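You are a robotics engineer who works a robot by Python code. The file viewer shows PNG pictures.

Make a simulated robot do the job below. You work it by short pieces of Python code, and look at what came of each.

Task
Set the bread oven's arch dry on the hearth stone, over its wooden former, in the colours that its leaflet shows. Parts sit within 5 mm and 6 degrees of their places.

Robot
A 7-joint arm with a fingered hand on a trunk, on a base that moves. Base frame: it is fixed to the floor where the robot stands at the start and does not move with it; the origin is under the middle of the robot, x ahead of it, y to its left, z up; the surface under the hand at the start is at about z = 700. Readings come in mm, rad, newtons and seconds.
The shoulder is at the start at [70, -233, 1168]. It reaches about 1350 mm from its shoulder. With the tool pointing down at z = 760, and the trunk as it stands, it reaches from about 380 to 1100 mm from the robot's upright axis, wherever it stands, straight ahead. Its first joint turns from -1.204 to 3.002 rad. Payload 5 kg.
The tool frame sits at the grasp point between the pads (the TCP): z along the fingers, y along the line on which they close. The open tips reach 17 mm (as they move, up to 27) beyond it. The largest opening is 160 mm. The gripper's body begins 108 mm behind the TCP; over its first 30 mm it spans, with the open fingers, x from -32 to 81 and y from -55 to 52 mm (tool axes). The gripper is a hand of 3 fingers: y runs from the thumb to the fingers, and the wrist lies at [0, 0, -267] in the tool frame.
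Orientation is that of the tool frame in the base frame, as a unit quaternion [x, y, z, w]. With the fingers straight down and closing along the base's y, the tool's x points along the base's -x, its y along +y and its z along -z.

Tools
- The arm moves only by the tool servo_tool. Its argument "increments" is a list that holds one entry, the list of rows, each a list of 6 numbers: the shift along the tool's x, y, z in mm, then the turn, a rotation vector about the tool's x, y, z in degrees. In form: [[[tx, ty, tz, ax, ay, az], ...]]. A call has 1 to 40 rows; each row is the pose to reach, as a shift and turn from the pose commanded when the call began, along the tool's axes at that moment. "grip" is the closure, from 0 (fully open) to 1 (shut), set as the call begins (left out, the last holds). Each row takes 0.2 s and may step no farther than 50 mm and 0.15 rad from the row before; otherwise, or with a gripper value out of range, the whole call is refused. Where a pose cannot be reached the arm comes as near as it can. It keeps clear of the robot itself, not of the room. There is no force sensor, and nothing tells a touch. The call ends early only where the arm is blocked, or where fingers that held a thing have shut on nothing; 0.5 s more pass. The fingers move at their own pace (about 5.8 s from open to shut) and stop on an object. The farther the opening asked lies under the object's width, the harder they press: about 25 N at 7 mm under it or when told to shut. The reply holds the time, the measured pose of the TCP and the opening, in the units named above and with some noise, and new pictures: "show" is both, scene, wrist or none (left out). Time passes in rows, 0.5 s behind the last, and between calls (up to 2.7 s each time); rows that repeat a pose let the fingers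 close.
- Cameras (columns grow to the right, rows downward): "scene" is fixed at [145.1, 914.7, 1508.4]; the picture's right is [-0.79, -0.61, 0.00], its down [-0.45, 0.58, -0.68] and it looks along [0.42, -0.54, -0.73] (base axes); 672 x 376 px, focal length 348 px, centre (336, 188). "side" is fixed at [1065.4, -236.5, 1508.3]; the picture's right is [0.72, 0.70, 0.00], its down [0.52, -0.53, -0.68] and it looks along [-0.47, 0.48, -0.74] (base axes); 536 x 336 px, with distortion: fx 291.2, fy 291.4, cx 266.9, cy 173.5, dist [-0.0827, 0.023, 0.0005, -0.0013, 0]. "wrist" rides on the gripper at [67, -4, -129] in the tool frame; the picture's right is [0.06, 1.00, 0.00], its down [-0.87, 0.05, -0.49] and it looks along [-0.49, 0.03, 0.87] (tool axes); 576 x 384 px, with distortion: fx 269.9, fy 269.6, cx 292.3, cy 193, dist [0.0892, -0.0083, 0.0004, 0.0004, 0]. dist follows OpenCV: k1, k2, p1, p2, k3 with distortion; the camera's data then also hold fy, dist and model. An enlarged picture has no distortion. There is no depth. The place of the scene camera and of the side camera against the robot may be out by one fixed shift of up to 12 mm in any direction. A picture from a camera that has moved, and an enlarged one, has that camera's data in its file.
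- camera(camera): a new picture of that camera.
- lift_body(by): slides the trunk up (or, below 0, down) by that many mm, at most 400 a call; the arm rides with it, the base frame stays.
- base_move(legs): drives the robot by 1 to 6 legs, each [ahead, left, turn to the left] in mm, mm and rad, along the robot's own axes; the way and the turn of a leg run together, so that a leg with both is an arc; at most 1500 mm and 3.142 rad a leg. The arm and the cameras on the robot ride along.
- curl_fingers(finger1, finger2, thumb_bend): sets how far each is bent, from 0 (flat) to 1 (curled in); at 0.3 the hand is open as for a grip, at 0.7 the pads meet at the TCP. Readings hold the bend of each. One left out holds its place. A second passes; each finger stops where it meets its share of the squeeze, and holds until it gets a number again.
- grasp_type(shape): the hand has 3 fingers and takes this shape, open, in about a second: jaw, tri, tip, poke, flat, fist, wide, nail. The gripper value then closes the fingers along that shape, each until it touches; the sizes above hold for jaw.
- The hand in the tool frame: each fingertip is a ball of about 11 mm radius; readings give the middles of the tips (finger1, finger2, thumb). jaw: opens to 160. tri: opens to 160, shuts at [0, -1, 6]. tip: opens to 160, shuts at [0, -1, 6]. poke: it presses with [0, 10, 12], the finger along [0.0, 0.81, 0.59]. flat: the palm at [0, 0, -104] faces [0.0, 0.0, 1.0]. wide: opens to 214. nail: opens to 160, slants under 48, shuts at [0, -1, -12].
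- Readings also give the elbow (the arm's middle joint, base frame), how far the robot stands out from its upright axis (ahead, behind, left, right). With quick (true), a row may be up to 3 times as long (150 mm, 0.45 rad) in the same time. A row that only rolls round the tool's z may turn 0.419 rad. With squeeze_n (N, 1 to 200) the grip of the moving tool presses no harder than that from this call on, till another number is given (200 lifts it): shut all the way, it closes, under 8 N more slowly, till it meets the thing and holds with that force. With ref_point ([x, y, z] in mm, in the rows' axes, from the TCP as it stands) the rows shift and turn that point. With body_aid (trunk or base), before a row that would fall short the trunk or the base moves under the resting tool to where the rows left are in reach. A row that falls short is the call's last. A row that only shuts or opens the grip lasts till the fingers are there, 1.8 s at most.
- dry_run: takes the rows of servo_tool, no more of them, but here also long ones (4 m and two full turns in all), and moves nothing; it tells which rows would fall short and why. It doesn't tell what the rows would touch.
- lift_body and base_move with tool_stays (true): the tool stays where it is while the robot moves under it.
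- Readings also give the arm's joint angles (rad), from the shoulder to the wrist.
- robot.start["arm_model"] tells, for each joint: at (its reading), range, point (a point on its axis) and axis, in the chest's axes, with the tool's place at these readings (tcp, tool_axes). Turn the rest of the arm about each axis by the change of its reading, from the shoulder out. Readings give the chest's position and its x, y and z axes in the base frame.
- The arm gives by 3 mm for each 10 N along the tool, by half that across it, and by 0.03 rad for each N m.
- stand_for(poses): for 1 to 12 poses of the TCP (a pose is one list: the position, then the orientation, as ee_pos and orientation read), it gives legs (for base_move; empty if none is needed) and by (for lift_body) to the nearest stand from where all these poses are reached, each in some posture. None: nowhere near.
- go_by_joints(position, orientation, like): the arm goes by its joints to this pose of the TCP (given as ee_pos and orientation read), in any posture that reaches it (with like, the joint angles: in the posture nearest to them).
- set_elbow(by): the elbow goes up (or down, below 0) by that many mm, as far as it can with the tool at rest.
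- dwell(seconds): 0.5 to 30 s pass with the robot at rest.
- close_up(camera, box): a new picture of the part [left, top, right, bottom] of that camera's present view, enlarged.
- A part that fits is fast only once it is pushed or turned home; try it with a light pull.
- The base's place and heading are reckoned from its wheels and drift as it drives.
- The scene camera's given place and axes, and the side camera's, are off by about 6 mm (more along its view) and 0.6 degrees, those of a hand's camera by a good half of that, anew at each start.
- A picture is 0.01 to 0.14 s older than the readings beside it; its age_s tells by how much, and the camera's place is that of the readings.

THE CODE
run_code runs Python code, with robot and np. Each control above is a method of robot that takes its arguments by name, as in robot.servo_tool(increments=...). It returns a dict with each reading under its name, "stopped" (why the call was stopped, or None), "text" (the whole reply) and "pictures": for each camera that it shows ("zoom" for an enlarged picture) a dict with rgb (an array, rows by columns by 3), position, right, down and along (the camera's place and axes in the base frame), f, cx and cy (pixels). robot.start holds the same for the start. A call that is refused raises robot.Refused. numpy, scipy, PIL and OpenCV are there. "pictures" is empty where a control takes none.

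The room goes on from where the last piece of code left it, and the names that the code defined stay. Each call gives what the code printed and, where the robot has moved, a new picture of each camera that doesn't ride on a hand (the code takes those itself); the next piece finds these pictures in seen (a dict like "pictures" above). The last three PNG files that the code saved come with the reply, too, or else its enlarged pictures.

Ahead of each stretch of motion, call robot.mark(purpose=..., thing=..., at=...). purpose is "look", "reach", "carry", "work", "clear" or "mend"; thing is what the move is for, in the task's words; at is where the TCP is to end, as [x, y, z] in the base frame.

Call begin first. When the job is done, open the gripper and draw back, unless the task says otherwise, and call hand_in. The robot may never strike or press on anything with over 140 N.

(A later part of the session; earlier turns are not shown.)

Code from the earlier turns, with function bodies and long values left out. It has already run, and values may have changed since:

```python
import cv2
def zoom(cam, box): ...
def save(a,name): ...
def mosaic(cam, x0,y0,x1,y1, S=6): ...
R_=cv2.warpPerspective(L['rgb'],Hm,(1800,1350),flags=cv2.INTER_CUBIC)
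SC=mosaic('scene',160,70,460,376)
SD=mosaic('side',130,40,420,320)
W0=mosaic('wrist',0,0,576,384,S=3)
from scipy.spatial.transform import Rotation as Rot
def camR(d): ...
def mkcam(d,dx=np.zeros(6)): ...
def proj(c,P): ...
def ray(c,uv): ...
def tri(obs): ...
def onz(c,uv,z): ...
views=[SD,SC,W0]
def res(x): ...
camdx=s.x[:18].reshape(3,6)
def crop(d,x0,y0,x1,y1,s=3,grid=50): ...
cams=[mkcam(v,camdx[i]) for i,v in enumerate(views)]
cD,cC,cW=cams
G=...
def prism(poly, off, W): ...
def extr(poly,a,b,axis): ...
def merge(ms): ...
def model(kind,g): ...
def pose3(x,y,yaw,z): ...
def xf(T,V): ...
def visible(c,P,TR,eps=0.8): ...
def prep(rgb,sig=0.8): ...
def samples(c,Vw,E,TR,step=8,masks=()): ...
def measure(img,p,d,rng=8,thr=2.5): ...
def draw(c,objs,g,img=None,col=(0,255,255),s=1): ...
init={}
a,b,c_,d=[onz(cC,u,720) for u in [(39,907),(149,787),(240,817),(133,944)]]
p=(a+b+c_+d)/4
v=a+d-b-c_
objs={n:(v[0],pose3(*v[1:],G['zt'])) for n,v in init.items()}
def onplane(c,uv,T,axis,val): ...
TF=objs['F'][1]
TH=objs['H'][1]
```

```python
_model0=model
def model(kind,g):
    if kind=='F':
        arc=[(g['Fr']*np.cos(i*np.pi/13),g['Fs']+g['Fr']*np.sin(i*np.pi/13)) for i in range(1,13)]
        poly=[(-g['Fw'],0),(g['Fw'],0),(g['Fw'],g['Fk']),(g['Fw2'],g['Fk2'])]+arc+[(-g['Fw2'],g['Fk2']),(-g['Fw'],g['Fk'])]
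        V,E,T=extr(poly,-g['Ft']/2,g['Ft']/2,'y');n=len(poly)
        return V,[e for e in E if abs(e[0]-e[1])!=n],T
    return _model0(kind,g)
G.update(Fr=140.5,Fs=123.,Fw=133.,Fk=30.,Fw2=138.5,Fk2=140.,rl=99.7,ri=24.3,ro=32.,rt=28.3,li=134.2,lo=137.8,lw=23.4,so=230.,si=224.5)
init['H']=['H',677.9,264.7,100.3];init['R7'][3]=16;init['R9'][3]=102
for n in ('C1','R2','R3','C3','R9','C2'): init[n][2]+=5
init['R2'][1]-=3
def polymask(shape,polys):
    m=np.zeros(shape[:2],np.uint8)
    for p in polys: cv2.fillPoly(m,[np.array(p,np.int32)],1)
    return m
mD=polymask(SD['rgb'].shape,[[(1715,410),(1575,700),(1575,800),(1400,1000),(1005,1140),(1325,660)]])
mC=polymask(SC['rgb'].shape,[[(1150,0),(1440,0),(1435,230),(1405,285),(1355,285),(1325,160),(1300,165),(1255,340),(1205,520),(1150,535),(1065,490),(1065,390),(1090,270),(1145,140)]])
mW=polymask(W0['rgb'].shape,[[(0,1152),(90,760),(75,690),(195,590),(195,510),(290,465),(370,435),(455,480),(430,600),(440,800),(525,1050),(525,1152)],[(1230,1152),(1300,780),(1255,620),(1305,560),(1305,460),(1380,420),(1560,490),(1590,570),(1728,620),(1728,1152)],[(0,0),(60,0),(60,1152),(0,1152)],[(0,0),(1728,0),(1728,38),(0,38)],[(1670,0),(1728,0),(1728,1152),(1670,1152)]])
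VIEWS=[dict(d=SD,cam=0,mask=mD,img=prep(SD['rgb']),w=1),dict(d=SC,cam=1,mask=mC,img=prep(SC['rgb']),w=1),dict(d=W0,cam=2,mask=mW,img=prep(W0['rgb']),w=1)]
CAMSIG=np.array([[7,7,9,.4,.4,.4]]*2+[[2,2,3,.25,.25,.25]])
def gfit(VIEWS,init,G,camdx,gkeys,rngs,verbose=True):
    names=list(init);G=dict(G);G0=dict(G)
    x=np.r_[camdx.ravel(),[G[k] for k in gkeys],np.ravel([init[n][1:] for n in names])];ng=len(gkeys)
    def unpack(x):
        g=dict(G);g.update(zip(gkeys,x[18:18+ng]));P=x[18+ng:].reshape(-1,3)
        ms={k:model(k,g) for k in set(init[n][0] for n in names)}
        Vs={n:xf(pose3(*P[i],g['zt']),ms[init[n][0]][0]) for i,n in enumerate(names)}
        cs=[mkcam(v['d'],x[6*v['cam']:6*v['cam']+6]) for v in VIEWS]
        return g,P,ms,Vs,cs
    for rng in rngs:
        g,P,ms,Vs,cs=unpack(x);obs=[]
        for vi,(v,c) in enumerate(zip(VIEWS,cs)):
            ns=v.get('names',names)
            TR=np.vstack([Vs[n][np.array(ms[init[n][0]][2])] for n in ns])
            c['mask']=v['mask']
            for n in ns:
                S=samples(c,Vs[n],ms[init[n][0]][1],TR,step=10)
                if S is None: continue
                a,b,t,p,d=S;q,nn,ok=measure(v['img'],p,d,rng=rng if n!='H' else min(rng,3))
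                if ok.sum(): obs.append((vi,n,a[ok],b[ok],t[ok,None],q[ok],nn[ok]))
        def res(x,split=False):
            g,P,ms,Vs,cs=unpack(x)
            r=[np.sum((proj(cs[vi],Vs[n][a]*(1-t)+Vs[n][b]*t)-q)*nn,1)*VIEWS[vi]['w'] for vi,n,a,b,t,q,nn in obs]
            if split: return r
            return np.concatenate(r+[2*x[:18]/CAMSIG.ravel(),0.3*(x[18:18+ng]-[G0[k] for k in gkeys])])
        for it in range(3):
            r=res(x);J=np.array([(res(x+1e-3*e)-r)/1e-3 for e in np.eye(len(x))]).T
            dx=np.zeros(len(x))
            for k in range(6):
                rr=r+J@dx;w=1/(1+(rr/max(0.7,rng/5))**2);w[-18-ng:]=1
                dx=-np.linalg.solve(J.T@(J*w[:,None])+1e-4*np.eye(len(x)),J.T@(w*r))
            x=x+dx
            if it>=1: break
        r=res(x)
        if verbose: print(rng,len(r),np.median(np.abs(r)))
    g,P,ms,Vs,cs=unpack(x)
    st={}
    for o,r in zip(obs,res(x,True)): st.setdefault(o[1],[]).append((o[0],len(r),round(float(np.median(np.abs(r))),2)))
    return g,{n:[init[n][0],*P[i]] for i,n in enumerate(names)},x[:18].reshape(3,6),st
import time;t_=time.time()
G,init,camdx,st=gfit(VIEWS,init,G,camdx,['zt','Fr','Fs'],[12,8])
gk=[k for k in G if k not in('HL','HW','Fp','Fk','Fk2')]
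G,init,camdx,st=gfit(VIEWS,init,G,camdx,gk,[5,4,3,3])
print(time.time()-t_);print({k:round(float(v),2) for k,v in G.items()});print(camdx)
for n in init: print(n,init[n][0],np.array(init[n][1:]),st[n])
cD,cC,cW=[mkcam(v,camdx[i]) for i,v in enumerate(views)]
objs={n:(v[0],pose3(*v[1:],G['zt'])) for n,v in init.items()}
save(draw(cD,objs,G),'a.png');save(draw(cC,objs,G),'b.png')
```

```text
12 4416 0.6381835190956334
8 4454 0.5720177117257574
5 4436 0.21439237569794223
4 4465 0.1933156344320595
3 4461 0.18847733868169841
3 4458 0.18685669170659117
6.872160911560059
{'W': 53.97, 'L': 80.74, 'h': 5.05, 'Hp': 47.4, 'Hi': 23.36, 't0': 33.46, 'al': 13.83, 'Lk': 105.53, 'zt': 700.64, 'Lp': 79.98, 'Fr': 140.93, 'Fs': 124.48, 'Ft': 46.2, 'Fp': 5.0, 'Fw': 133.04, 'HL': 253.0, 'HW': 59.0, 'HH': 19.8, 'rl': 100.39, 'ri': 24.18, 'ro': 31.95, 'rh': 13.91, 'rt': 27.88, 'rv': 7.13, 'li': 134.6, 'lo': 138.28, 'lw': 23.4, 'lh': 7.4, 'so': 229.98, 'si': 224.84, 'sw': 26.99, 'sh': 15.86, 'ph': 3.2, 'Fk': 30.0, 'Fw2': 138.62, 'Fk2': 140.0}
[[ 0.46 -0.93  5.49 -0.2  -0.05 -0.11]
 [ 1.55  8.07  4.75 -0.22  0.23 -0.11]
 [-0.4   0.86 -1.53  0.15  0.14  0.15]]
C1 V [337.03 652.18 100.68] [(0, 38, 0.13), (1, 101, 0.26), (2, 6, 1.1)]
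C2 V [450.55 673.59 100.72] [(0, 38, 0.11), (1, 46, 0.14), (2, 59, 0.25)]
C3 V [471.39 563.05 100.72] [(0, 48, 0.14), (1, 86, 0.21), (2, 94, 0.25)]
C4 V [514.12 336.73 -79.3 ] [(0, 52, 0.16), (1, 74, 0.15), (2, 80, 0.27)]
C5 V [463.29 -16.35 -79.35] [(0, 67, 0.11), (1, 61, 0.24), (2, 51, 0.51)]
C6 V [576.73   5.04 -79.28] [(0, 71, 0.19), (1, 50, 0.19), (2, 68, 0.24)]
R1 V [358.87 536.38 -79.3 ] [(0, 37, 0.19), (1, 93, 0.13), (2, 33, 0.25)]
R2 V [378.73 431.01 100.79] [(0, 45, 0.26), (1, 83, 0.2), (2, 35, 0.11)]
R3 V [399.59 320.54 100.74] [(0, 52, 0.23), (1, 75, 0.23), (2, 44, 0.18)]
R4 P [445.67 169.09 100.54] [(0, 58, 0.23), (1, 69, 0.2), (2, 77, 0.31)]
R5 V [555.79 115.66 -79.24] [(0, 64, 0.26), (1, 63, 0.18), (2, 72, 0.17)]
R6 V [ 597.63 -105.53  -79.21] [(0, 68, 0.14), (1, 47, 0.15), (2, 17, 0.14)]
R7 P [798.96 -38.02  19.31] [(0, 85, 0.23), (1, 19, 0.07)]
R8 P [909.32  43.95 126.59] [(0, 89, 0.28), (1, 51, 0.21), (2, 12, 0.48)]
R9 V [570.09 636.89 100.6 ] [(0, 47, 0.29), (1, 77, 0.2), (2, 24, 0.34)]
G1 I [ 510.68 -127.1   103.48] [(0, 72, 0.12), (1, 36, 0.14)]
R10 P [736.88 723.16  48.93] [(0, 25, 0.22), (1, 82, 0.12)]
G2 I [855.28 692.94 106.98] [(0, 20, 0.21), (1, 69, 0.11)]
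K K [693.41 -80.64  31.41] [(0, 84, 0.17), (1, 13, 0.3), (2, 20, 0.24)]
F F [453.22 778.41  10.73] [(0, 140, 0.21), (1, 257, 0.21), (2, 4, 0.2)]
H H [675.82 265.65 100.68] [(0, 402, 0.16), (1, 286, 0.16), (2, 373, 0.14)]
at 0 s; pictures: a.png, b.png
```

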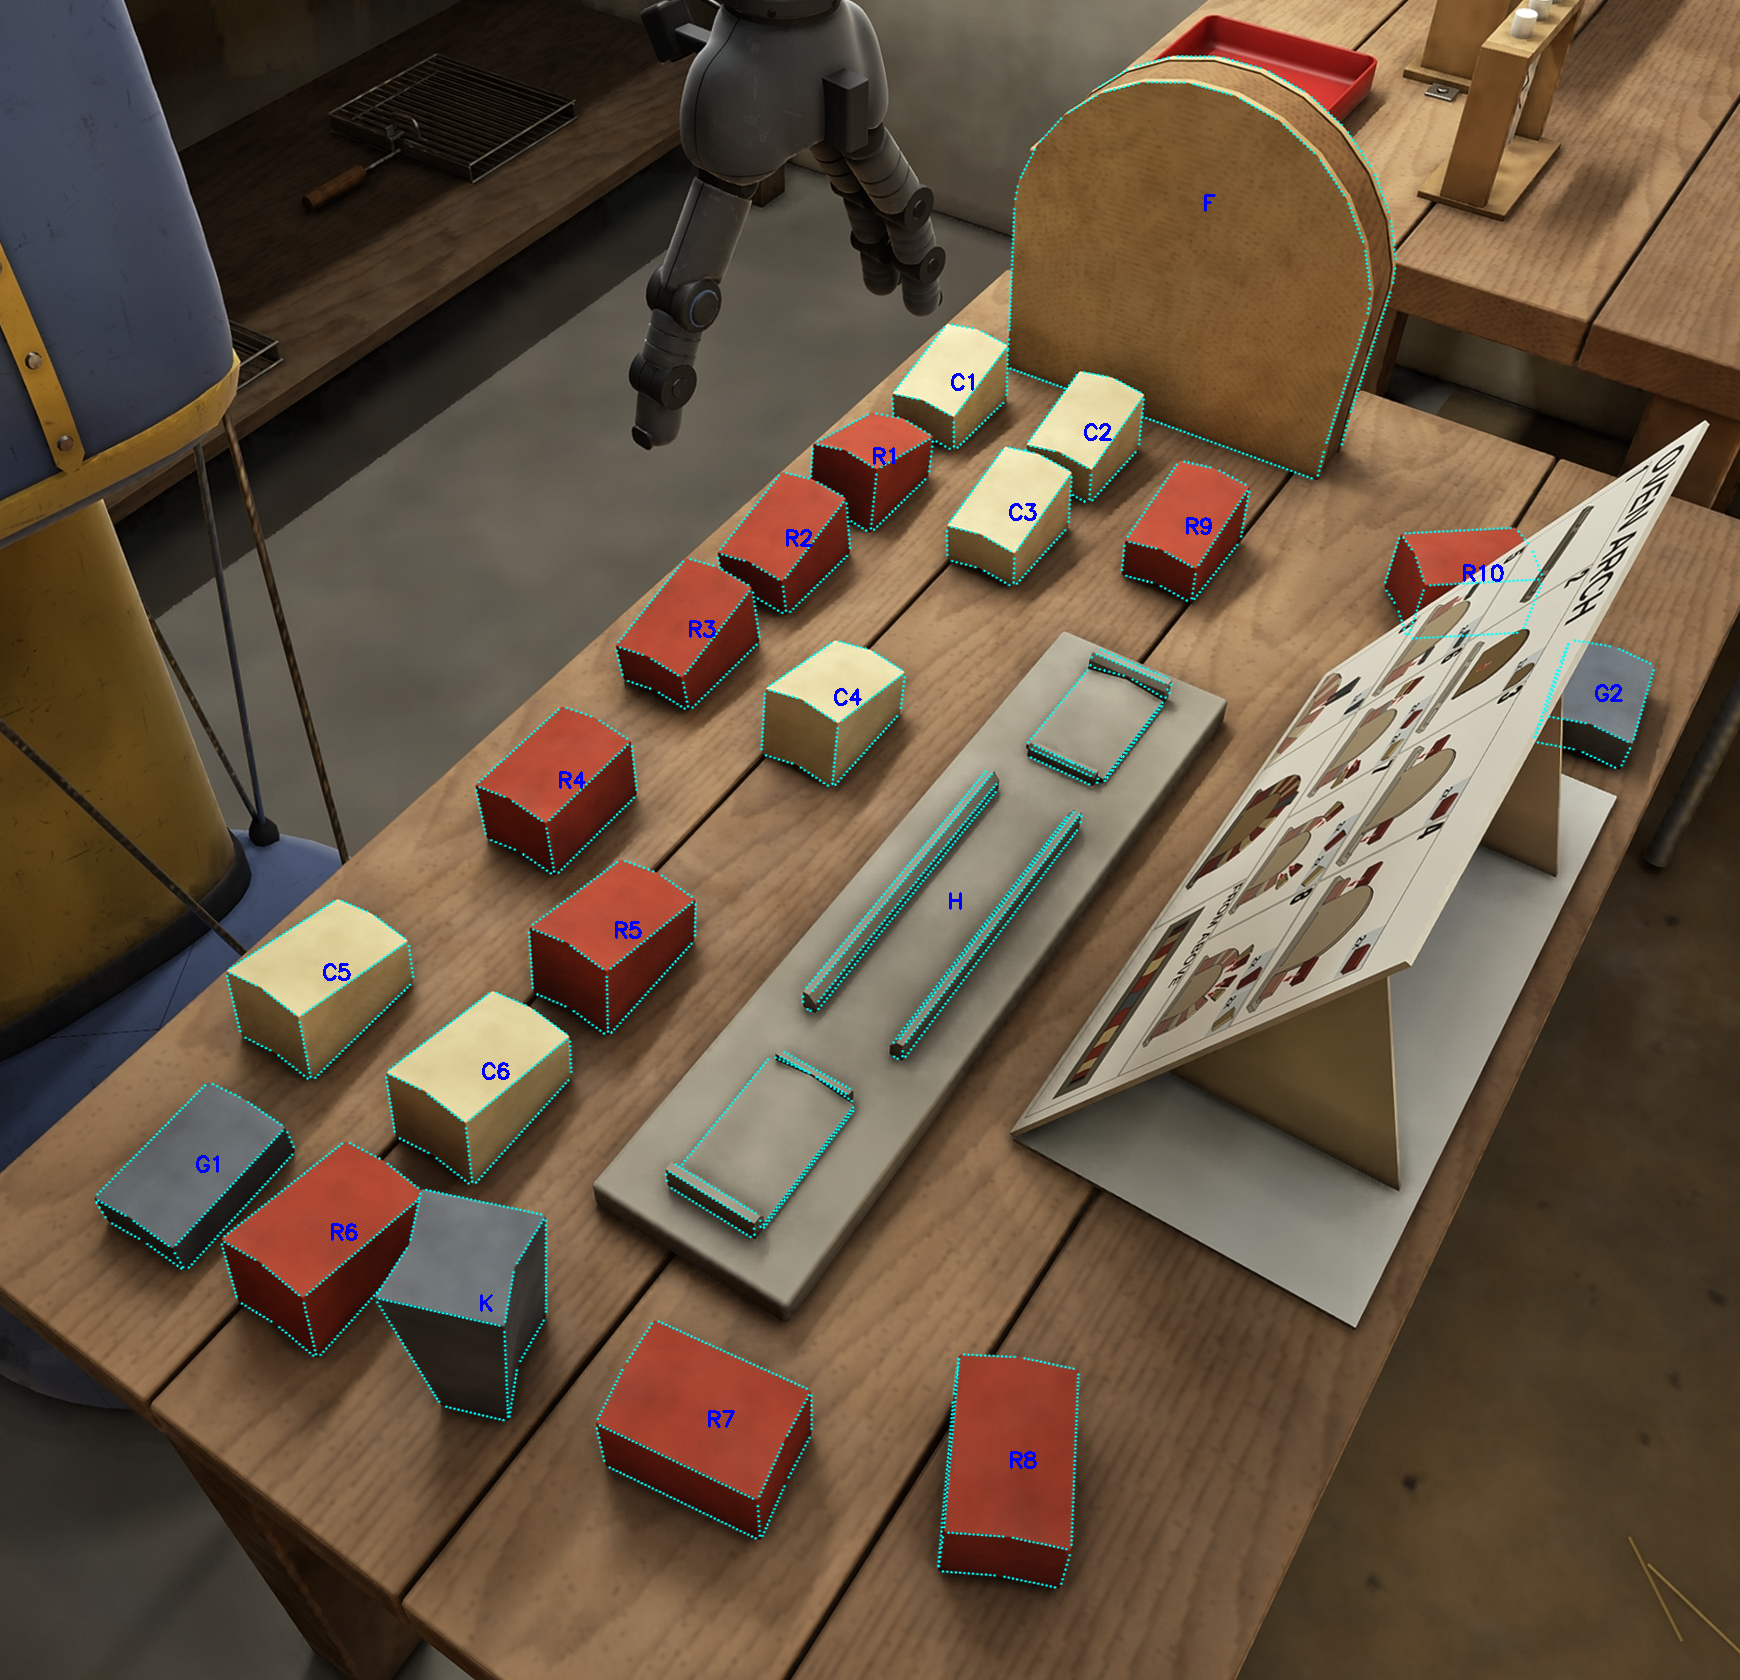

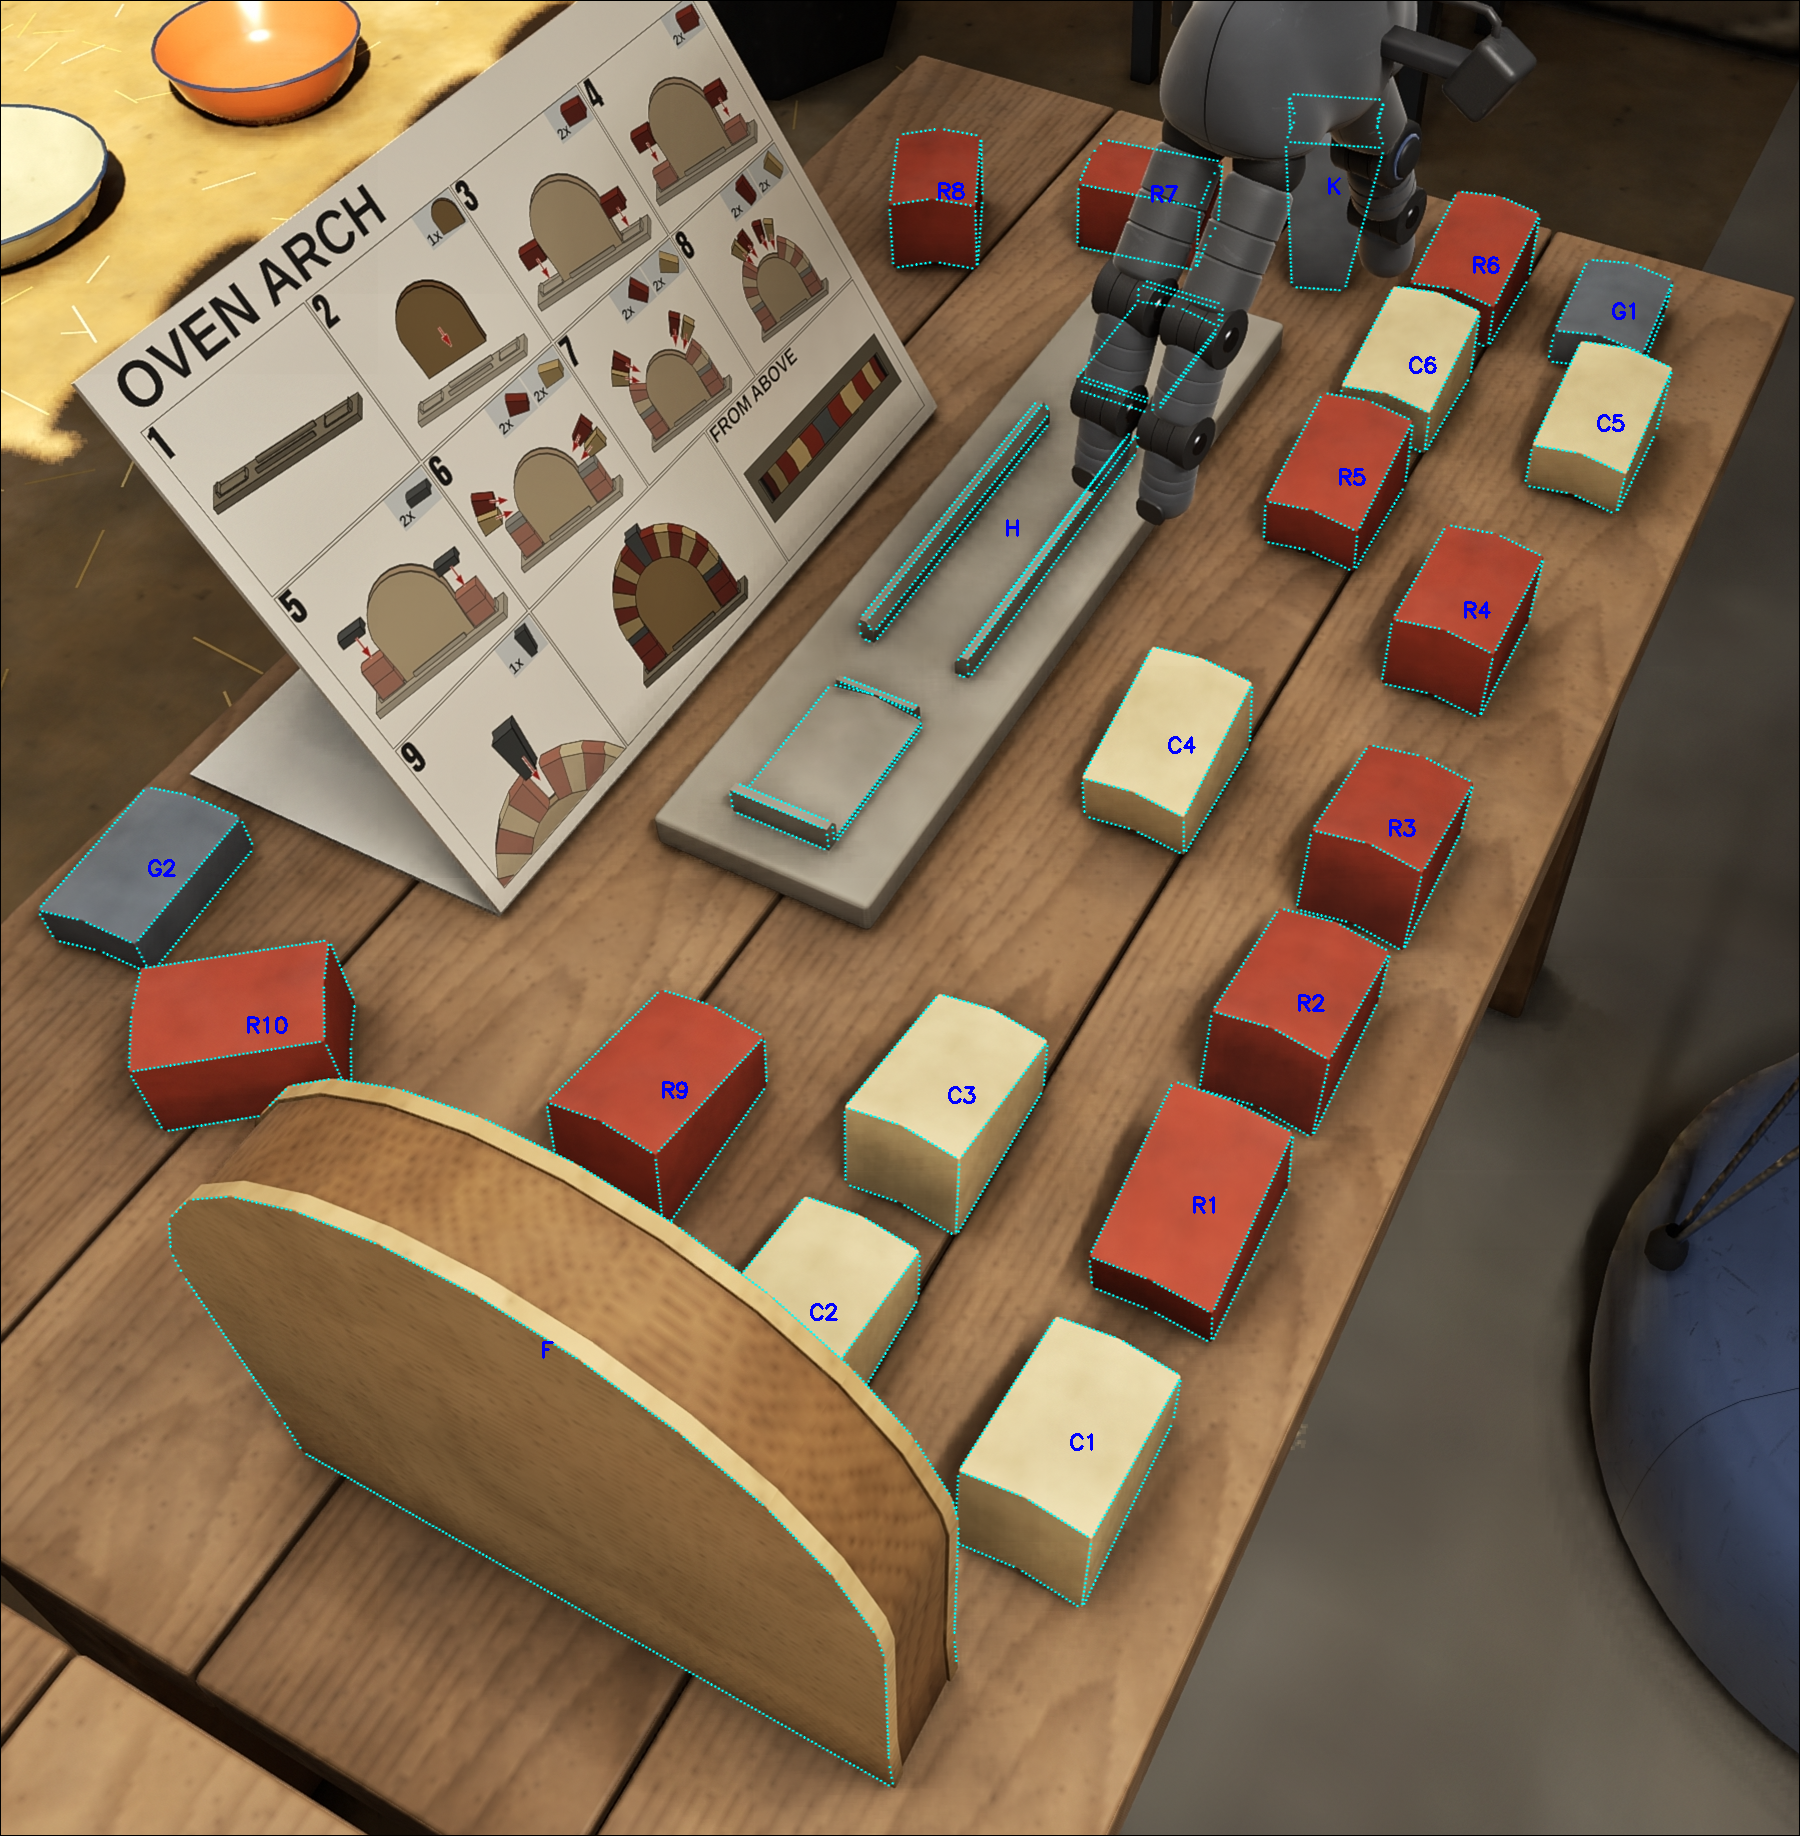

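```python
AM=robot.start['arm_model'];Q0=np.array(AM['at']);QR=np.array(AM['range']);AP=np.array(AM['point']);AA=np.array(AM['axis']);AA/=np.linalg.norm(AA,axis=1)[:,None]
T0=np.eye(4);U,_,Vt=np.linalg.svd(np.array(AM['tool_axes']).T);T0[:3,:3]=U@Vt;T0[:3,3]=AM['tcp']
KK=[np.array([[0,-a[2],a[1]],[a[2],0,-a[0]],[-a[1],a[0],0]]) for a in AA];KK2=[k@k for k in KK]
def fk(q):
    R=np.eye(3);t=np.zeros(3);P=[];A=[]
    for i in range(7):
        P.append(R@AP[i]+t);A.append(R@AA[i]);d=q[i]-Q0[i]
        Ri=np.eye(3)+np.sin(d)*KK[i]+(1-np.cos(d))*KK2[i]
        t=t+R@(AP[i]-Ri@AP[i]);R=R@Ri
    T=np.eye(4);T[:3,:3]=R@T0[:3,:3];T[:3,3]=R@T0[:3,3]+t
    return T,np.array(P),np.array(A)
def rv(R):
    c=np.clip((np.trace(R)-1)/2,-1,1);a=np.arccos(c);v=np.array([R[2,1]-R[1,2],R[0,2]-R[2,0],R[1,0]-R[0,1]])
    if a>3.0: return Rot.from_matrix(R).as_rotvec()
    return v*(0.5 if a<1e-6 else a/(2*np.sin(a)))
def ik(Tt,q,iters=40,ns=0.03):
    q=np.array(q,float)
    for it in range(iters):
        T,P,A=fk(q);e=np.r_[(Tt[:3,3]-T[:3,3])/400,rv(Tt[:3,:3]@T[:3,:3].T)]
        J=np.vstack([np.cross(A,T[:3,3]-P).T/400,A.T]);Ji=J.T@np.linalg.inv(J@J.T+1e-3*np.eye(6))
        gr=np.exp(-(q-QR[:,0])/0.25)-np.exp(-(QR[:,1]-q)/0.25)
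        dq=Ji@e+((np.eye(7)-Ji@J)@gr*0.6 if it<iters-4 else 0)
        m=np.abs(dq).max()
        if m>0.4:dq*=0.4/m
        q=np.clip(q+dq,QR[:,0],QR[:,1])
    T,P,A=fk(q);e=np.r_[(Tt[:3,3]-T[:3,3])/400,rv(Tt[:3,:3]@T[:3,:3].T)]
    return q,np.linalg.norm(e),min((q-QR[:,0]).min(),(QR[:,1]-q).min()),P
def TT(p=(0,0,0),**k):
    T=np.eye(4);T[:3,3]=p
    for a,v in k.items(): T[:3,:3]=T[:3,:3]@Rot.from_euler(a,v,degrees=True).as_matrix()
    return T
inv=np.linalg.inv
TH=objs['H'][1]
DOWN=np.diag([-1.,1,-1,1])
def hand(p,yaw,lean=0):
    # yaw: direction of -x_tool (deg); lean>0: the wrist leans toward that direction
    return TT(p,z=yaw,y=lean)@DOWN
def poses(flipL,flipR,leanL,leanR):
    out=[];hy=100.68
    def add(n,p,yaw,lean,flip):
        out.append((n,hand(p,yaw,lean)@TT(z=180*flip)))
    add('Fpick',[453,778,935],10.7,0,0);add('Fput',xf(TH,[0,0,255])[0],hy,0,flipL);add('Fup',xf(TH,[0,100,340])[0],hy,0,flipL)
    for n,y,fl in(('R4',100.5,flipL),('R10',48.9,flipL),('G2',107,flipL),('R7',19.3,flipR),('R8',126.6,flipR),('G1',103.5,flipR)):
        add(n,[*init[n][1:3],740],y,0,fl)
    add('K',[693,-80,800],31.4,0,flipR);add('Kput',xf(TH,[0,0,400])[0],hy,0,flipR);add('Kup',xf(TH,[0,0,490])[0],hy,0,flipR)
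    for s,fl,ln,seq in((1,flipL,leanL,seqL),(-1,flipR,leanR,seqR)):
        add('pier%d'%s,xf(TH,[181*s,0,65])[0],hy,0,fl)
        for k,n in enumerate(seq):
            add(n,[*init[n][1:3],738],hy,s*ln[k],fl);a=np.radians((k+.5)*180/13)
            add(n+'put',xf(TH,[s*183*np.cos(a),0,158+183*np.sin(a)])[0],hy,s*(ln[k]-k*180/13),fl)
    return out
seqL=['C1','R9','C2','R2','C3','R3'];seqR=['C5','R5','C6','R1','C4','R6']
def chest(x,y,h,dz): return TT([x,y,0],z=h)@TT([4.6,0,1166.9+dz])
def evalstand(st,ps,verbose=False):
    Ci=inv(chest(*st));worst=9;wn=None
    for n,T in ps:
        best=None
        for q7 in(-.5,2.3,-2.5):
            q,e,m,P=ik(Ci@T,[1.7,0.6,-1.2,1.7,-1.0,0.2,q7],25)
            sc=m-10*e
            if best is None or sc>best[0]:best=(sc,q,P)
            if sc>0.1 or abs(q[6])<2.7:break
        if verbose:print(n,round(best[0],2),best[1],xf(chest(*st),best[2][3])[0].round())
        if best[0]<worst:worst=best[0];wn=n
    return worst,wn
ln=[0,10,20,28,35,42]
ps=poses(0,0,ln,ln)
t_=time.time();print(evalstand((-70,400,10.7,150),ps,True),time.time()-t_)
print([onz(cC,u,700) for u in[(1793,297),(1115,1835),(922,57)]],[onz(cD,u,700) for u in [(1356,1327),(1615,795),(1012,1137)]],[onz(cC,u,700) for u in[(502,914)]])
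print(tri([(cD,(1704,421)),(cC,(74,383))]), onz(cD,(1408,963),967))
```

```text
Fpick 0.24 [ 1.91 -0.16 -1.99  1.74 -1.05  0.26  1.89] [ 533.  401. 1487.]
Fput 0.3 [ 1.98  0.75 -2.18  1.95 -1.17  0.16 -0.43] [ 506.  -95. 1472.]
Fup 0.25 [ 2.19  0.83 -2.2   2.21 -1.21  0.24 -0.28] [ 448. -140. 1534.]
R4 0.23 [ 1.46  1.05 -2.06  2.28 -1.15 -0.41 -0.41] [ 427. -223. 1269.]
R10 0.32 [ 1.52 -0.09 -2.06  1.04 -1.12  0.2   0.52] [ 572.  367. 1273.]
G2 0.21 [ 1.47 -0.2  -2.19  0.58 -1.13  0.43 -0.77] [ 547.  421. 1242.]
R7 0.35 [ 1.52  1.   -1.99  1.38 -1.11  0.06  0.24] [ 451. -201. 1286.]
R8 0.37 [ 1.52  0.73 -2.05  1.05 -1.1   0.21 -1.64] [ 538.  -78. 1279.]
G1 0.35 [ 1.14  1.52 -1.64  1.97 -1.12 -0.2  -1.22] [ 204. -354. 1288.]
K 0.26 [ 1.62  1.23 -1.99  1.68 -1.2  -0.02  0.08] [ 353. -285. 1315.]
Kput 0.25 [ 2.24  0.72 -2.23  1.96 -1.22  0.39 -0.43] [ 459.  -91. 1576.]
Kup 0.21 [ 2.39  0.68 -2.26  1.93 -1.25  0.53 -0.46] [ 424.  -82. 1634.]
pier1 0.4 [ 1.63  0.44 -2.1   1.79 -1.07 -0.05 -0.25] [ 594.   74. 1331.]
C1 0.33 [ 1.56 -0.07 -2.08  1.99 -1.1  -0.21  0.44] [ 576.  359. 1294.]
C1put 0.38 [ 1.83  0.45 -2.13  1.88 -1.08  0.1  -0.18] [ 580.   69. 1435.]
R9 0.31 [ 1.62 -0.04 -2.16  1.57 -1.16  0.06  0.03] [ 582.  342. 1327.]
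R9put 0.4 [ 1.88  0.52 -2.1   1.92 -1.07  0.15 -0.2 ] [ 565.   28. 1456.]
C2 0.12 [ 1.63 -0.28 -2.2   1.59 -1.26  0.15  0.27] [ 529.  466. 1331.]
C2put 0.41 [ 1.92  0.61 -2.08  1.95 -1.06  0.2  -0.24] [ 544.  -20. 1469.]
R2 0.21 [ 1.66 -0.11 -2.33  2.08 -1.26 -0.02  0.54] [ 571.  375. 1342.]
R2put 0.42 [ 1.94  0.73 -2.04  1.98 -1.04  0.25 -0.32] [ 516.  -83. 1462.]
C3 0.09 [ 1.65 -0.31 -2.34  1.63 -1.36  0.24  0.27] [ 522.  477. 1337.]
C3put 0.44 [ 1.93  0.87 -1.98  1.98 -1.03  0.32 -0.41] [ 481. -147. 1441.]
R3 0.1 [ 1.63 -0.12 -2.47  2.08 -1.36  0.03  0.55] [ 572.  374. 1324.]
R3put 0.44 [ 1.89  1.   -1.92  1.96 -1.02  0.39 -0.52] [ 442. -200. 1411.]
pier-1 0.34 [ 1.59  1.   -2.04  1.73 -1.13 -0.05 -0.85] [ 454. -199. 1310.]
C5 0.32 [ 1.21  1.44 -1.75  2.16 -1.14 -0.33 -0.91] [ 245. -339. 1273.]
C5put 0.25 [ 1.85  1.01 -2.14  1.82 -1.21  0.06 -0.8 ] [ 439. -209. 1387.]
R5 0.41 [ 1.35  1.21 -1.84  2.02 -1.05 -0.14 -0.82] [ 358. -278. 1258.]
R5put 0.21 [ 1.96  0.96 -2.21  1.86 -1.26  0.08 -0.72] [ 449. -189. 1429.]
C6 0.47 [ 1.19  1.38 -1.66  1.84 -1.    0.13 -1.15] [ 275. -325. 1260.]
C6put 0.18 [ 2.05  0.88 -2.27  1.9  -1.29  0.1  -0.63] [ 461. -158. 1472.]
R1 0.28 [ 1.15  0.64 -1.79  2.24 -0.85 -0.48 -0.26] [ 521.  -36. 1120.]
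R1put 0.15 [ 2.12  0.75 -2.33  1.93 -1.31  0.13 -0.52] [ 481. -104. 1521.]
C4 0.46 [ 1.06  1.07 -1.59  2.05 -0.78 -0.02 -0.77] [ 388. -235. 1170.]
C4put 0.14 [ 2.17  0.59 -2.38  1.95 -1.33  0.17 -0.41] [ 500.  -27. 1568.]
R6 0.48 [ 1.12  1.38 -1.67  1.42 -0.98  0.73 -1.51] [ 267. -328. 1252.]
R6put 0.13 [ 2.19  0.42 -2.42  1.95 -1.34  0.22 -0.3 ] [ 512.   62. 1602.]
(np.float64(0.08789155015076407), 'C3') 0.2726752758026123
[array([ 436.25, -237.03,  700.  ]), array([247.47, 740.55, 700.  ]), array([1059.66, -117.39,  700.  ])] [array([980.79, 224.82, 700.  ]), array([901.47, 640.92, 700.  ]), array([791.49, 188.93, 700.  ])] [array([715.52, 599.6 , 700.  ])]
[861.08 629.06 966.3 ] [940.27 214.19 967.  ]
at 0 s; pictures: none, as the robot has not moved
```

```python
print('shelf/wall',[onz(cD,u,0) for u in [(120,535),(770,207),(1005,237)]])
ln=[0,8,16,24,32,40];ps=poses(0,0,ln,ln)
out=[]
for y in (300,400,500):
  for back in (0,60):
    for h in (0,10.7):
      for dz in (100,170,240):
        x=-0.19*y-back
        sc,n=evalstand((x,y,h,dz),ps);out.append((round(sc,3),n,x,y,h,dz))
for o in sorted(out,reverse=True):print(o)
def p7(T): return [float(v) for v in np.r_[T[:3,3],Rot.from_matrix(T[:3,:3]).as_quat()]]
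d=dict(ps)
print(robot.stand_for(poses=[p7(d[n]) for n in ['Fpick','G2','R8','R6','R6put','R3','R3put','Kup','C1','C3','R4','G1']])['text'])
```

```text
shelf/wall [array([-910.31,  428.91,    0.  ]), array([-902.42, 1651.03,    0.  ]), array([-557.  , 1854.53,   -0.  ])]
(np.float64(0.11), 'R6put', -76.0, 400, 10.7, 100)
(np.float64(0.098), 'R3', -76.0, 400, 10.7, 170)
(np.float64(0.09), 'G2', -95.0, 500, 0, 100)
(np.float64(0.055), 'R6put', -95.0, 500, 10.7, 100)
(np.float64(0.052), 'R6put', -155.0, 500, 10.7, 100)
(np.float64(0.047), 'R3', -95.0, 500, 10.7, 240)
(np.float64(0.047), 'R3', -95.0, 500, 10.7, 170)
(np.float64(0.027), 'G2', -95.0, 500, 0, 170)
(np.float64(0.008), 'G2', -155.0, 500, 10.7, 170)
(np.float64(0.001), 'G2', -76.0, 400, 10.7, 240)
(np.float64(-0.611), 'G2', -57.0, 300, 10.7, 100)
(np.float64(-2.365), 'G2', -76.0, 400, 0, 100)
(np.float64(-2.393), 'G2', -136.0, 400, 10.7, 100)
(np.float64(-2.571), 'G2', -95.0, 500, 0, 240)
(np.float64(-3.134), 'G2', -57.0, 300, 10.7, 170)
(np.float64(-3.262), 'G2', -76.0, 400, 0, 170)
(np.float64(-3.659), 'G2', -155.0, 500, 10.7, 240)
(np.float64(-4.48), 'G2', -155.0, 500, 0, 100)
(np.float64(-4.805), 'G2', -136.0, 400, 10.7, 170)
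(np.float64(-5.163), 'G2', -57.0, 300, 0, 100)
(np.float64(-6.035), 'G2', -76.0, 400, 0, 240)
(np.float64(-6.472), 'G2', -57.0, 300, 10.7, 240)
(np.float64(-6.944), 'G2', -136.0, 400, 0, 100)
(np.float64(-7.024), 'G2', -155.0, 500, 0, 170)
(np.float64(-7.098), 'G2', -117.0, 300, 10.7, 100)
(np.float64(-7.273), 'G2', -57.0, 300, 0, 170)
(np.float64(-7.662), 'G2', -136.0, 400, 10.7, 240)
(np.float64(-7.701), 'G2', -136.0, 400, 0, 170)
(np.float64(-7.804), 'G2', -136.0, 400, 0, 240)
(np.float64(-8.019), 'G2', -117.0, 300, 0, 170)
(np.float64(-8.066), 'R10', -57.0, 300, 0, 240)
(np.float64(-8.109), 'G2', -117.0, 300, 10.7, 170)
(np.float64(-8.224), 'G2', -117.0, 300, 10.7, 240)
(np.float64(-8.36), 'G2', -117.0, 300, 0, 240)
(np.float64(-8.437), 'G2', -155.0, 500, 0, 240)
(np.float64(-8.742), 'R10', -117.0, 300, 0, 100)
legs: [[0.0, 450.0, 0.0]]
by: 0.0
at 0 s; pictures: scene, side
```

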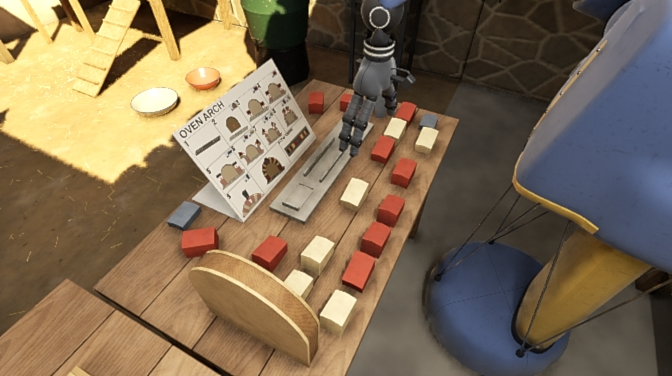

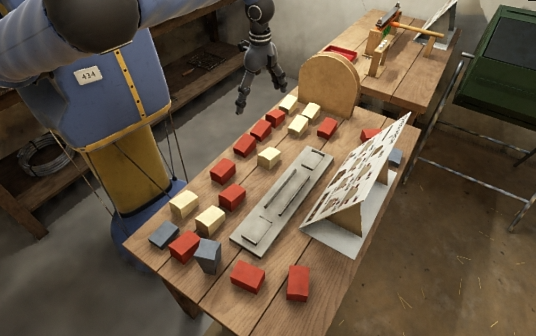

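```python
def Tof(r):
    T=np.eye(4);T[:3,:3]=Rot.from_quat(r['orientation']).as_matrix();T[:3,3]=r['ee_pos'];return T
HC=mosaic('scene',320,0,432,165);HD=mosaic('side',215,0,305,125)
hC=mkcam(HC,camdx[1]);hD=mkcam(HD,camdx[0]);Ts=Tof(robot.start)
def drawpts(c,im,P,r=11):
    for p in P:
        u=proj(c,p)[0];rr=c['f']*r/np.linalg.norm(p-c['p'])
        cv2.circle(im,(int(u[0]*8),int(u[1]*8)),int(rr*8),(0,255,255),1,cv2.LINE_AA,3)
    return im
P=xf(Ts,np.array(robot.start['fingertips']+[[67,-4,-129],[0,0,-267],[0,0,-104],[0,0,-167]]))
a=crop(drawpts(hC,HC['rgb'].copy(),P),0,0,672,990,1.5);b=crop(drawpts(hD,HD['rgb'].copy(),P),0,0,540,750,2)
save(np.clip(a*1.3,0,255),'a.png');save(np.clip(b*1.8,0,255),'b.png')
```

```text
at 0 s; pictures: a.png, b.png
```

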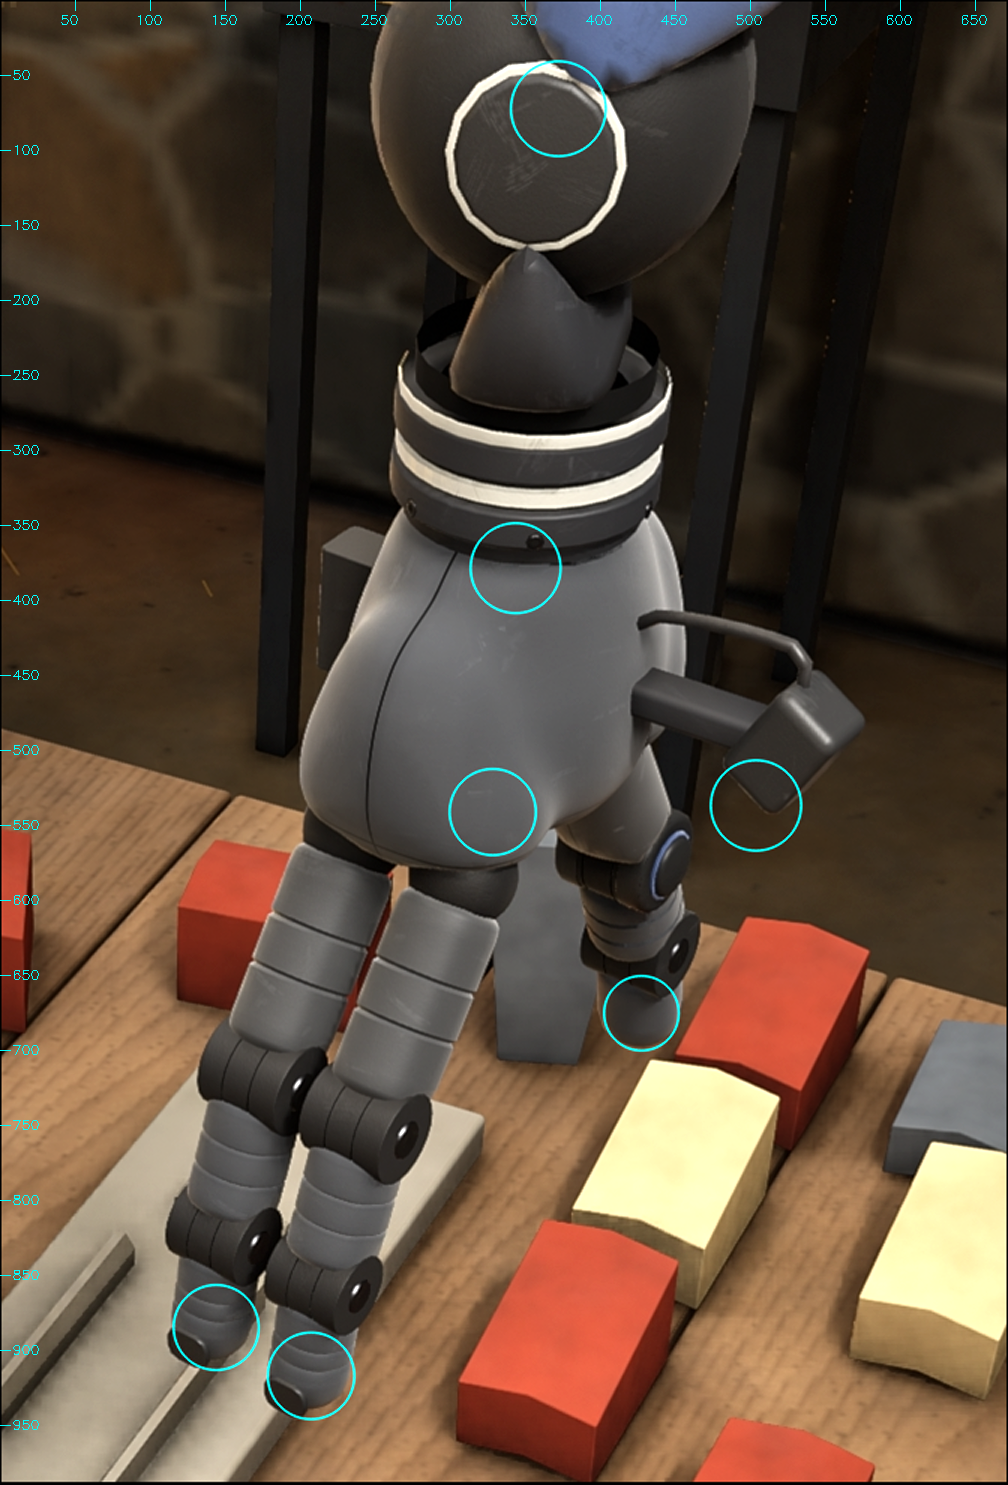

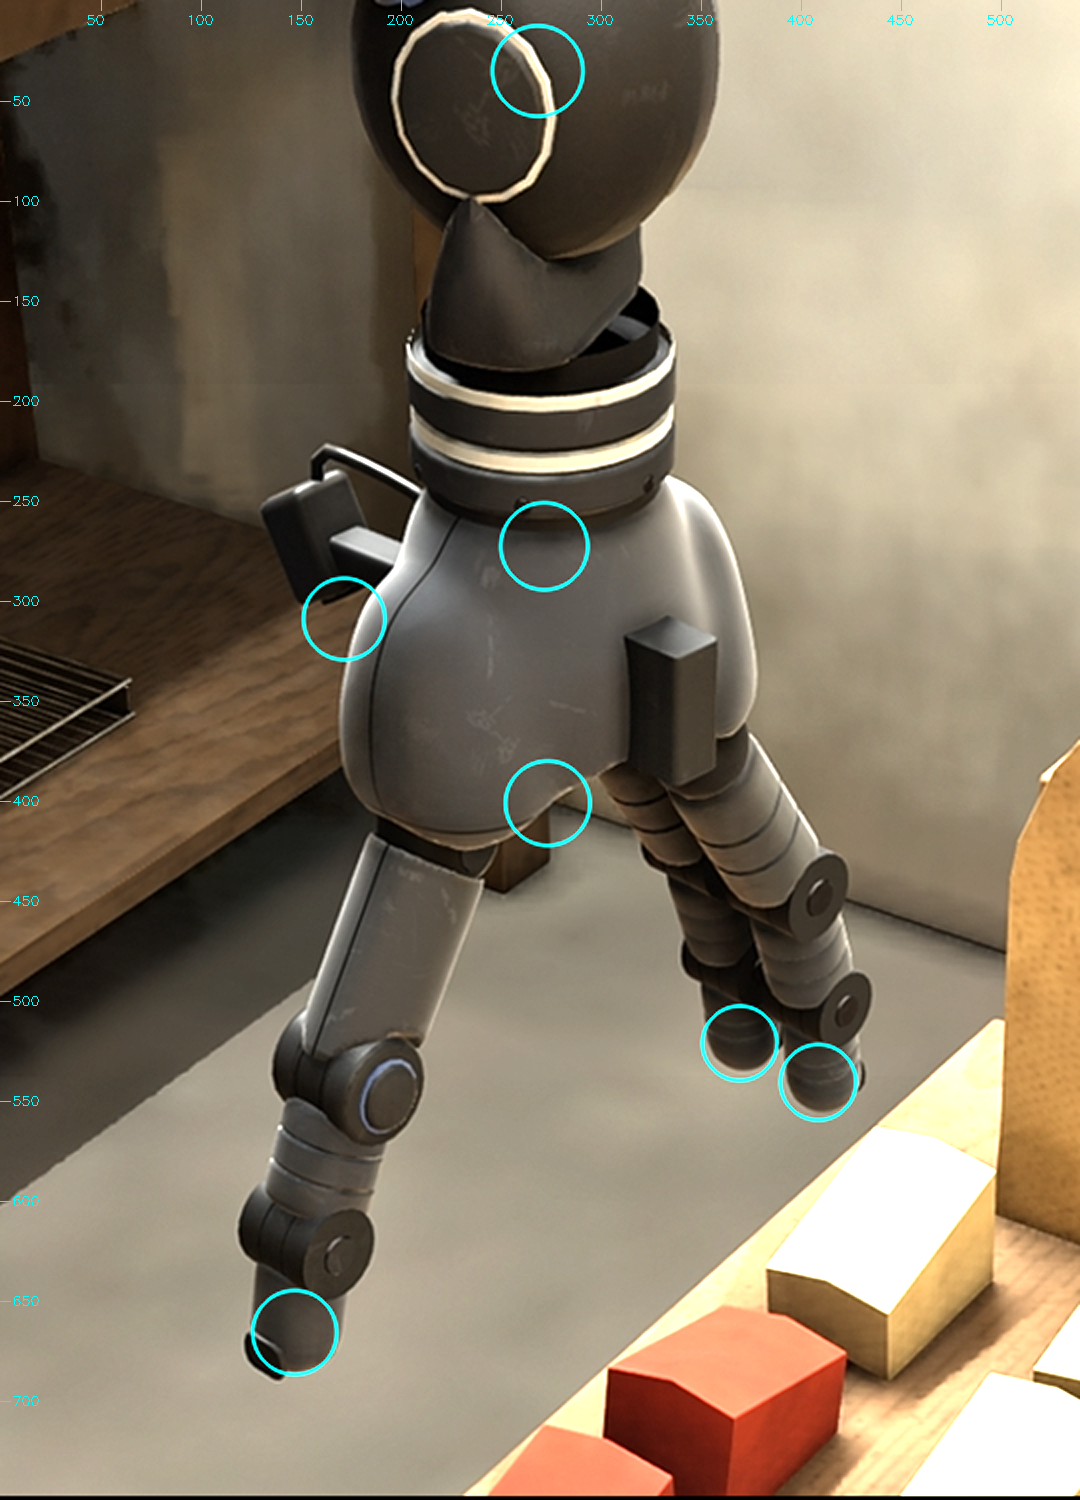

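```python
for n,u,ax,v in[('camtop',(822,672),1,-10),('camout',(864,718),1,-14),('camout2',(828,755),1,8),('cambot',(775,812),1,8),('box',(322,540),1,8),('box2',(320,665),1,8),('j2',(404,1135),0,29),('j3',(358,1297),0,28)]:
    print(n,onplane(hC,np.array(u)/1.5,Ts,ax,v))
for n,u,ax,v in[('box',(680,657),1,-8),('box',(716,637),1,8),('box',(680,787),1,-8),('t2',(391,1093),0,-16),('t3',(340,1252),0,-14),('j2',(820,898),0,-29),('j3',(847,1008),0,-28)]:
    print(n,onplane(hD,np.array(u)/2,Ts,ax,v))
robot.mark(purpose='reach',thing='wooden former',at=[453,778,935])
r=robot.lift_body(by=120);print(r['text'])
r=robot.base_move(legs=[[-40,426,0.185]]);print(r['text'])
print({k:v for k,v in r['pictures']['scene'].items() if k!='rgb'})
```

```text
camtop [  74.92  -10.   -162.24]
camout [  85.03  -14.   -152.76]
camout2 [  87.87    8.   -154.88]
cambot [  77.68    8.   -136.98]
box [ -48.13    8.   -161.75]
box2 [ -47.06    8.   -130.19]
j2 [ 29.    75.86 -65.65]
j3 [ 28.    89.64 -24.83]
box [ -51.51   -8.   -160.69]
box [ -47.57    8.   -158.57]
box [ -52.17   -8.   -130.09]
t2 [-16.   -69.64 -61.42]
t3 [-14.   -87.38 -23.76]
j2 [-29.    70.13 -62.25]
j3 [-28.    84.61 -24.  ]
t: 2.1
ee_pos: [487.3, 329.8, 1100.6]
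orientation: [0.0, 1.0, 0.0, -0.003]
gripper_width: 159.9
shape: jaw
bend: [0.3, 0.3, 0.3]
fingertips: [[14.7, 90.4, 6.2], [-14.7, 90.7, 6.0], [0.7, -92.0, 5.1]]
joint angles: [1.948, -0.192, -1.532, 1.772, -1.461, 0.353, 1.99]
elbow: [574.9, -90.8, 1490.7]
trunk travel left (down, up): [-678.0, 262.0]
robot x, y, heading: [0.9, -2.1, 0.002]
stands out: [676.0, 280.0, 432.0, 314.0]
chest position: [4.9, -0.0, 1287.1]
chest axes: [[1.0, 0.0, -0.0043], [0.0, 1.0, 0.0001], [0.0043, -0.0001, 1.0]]
t: 5.1
ee_pos: [336.2, 829.3, 1100.6]
orientation: [-0.095, 0.995, 0.0, 0.0]
gripper_width: 160.0
shape: jaw
bend: [0.3, 0.3, 0.3]
fingertips: [[14.7, 90.4, 6.2], [-14.7, 90.7, 6.0], [0.7, -92.0, 5.1]]
joint angles: [1.948, -0.192, -1.531, 1.772, -1.461, 0.353, 1.99]
elbow: [506.0, 432.8, 1487.8]
trunk travel left (down, up): [-678.0, 262.0]
robot x, y, heading: [-78.1, 413.9, 0.188]
stands out: [676.0, 280.0, 433.0, 314.0]
chest position: [-73.2, 413.7, 1286.7]
chest axes: [[0.9821, 0.1884, -0.0041], [-0.1884, 0.9821, -0.0004], [0.0039, 0.0011, 1.0]]
{'position': array([ 145.1,  914.7, 1508.4]), 'right': array([-0.79, -0.61,  0.  ]), 'down': array([-0.45,  0.58, -0.68]), 'along': array([ 0.42, -0.54, -0.73]), 'f': 348.2, 'cx': 336.0, 'cy': 188.0, 'age_s': 0.086}
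at 5 s; pictures: scene, side
```

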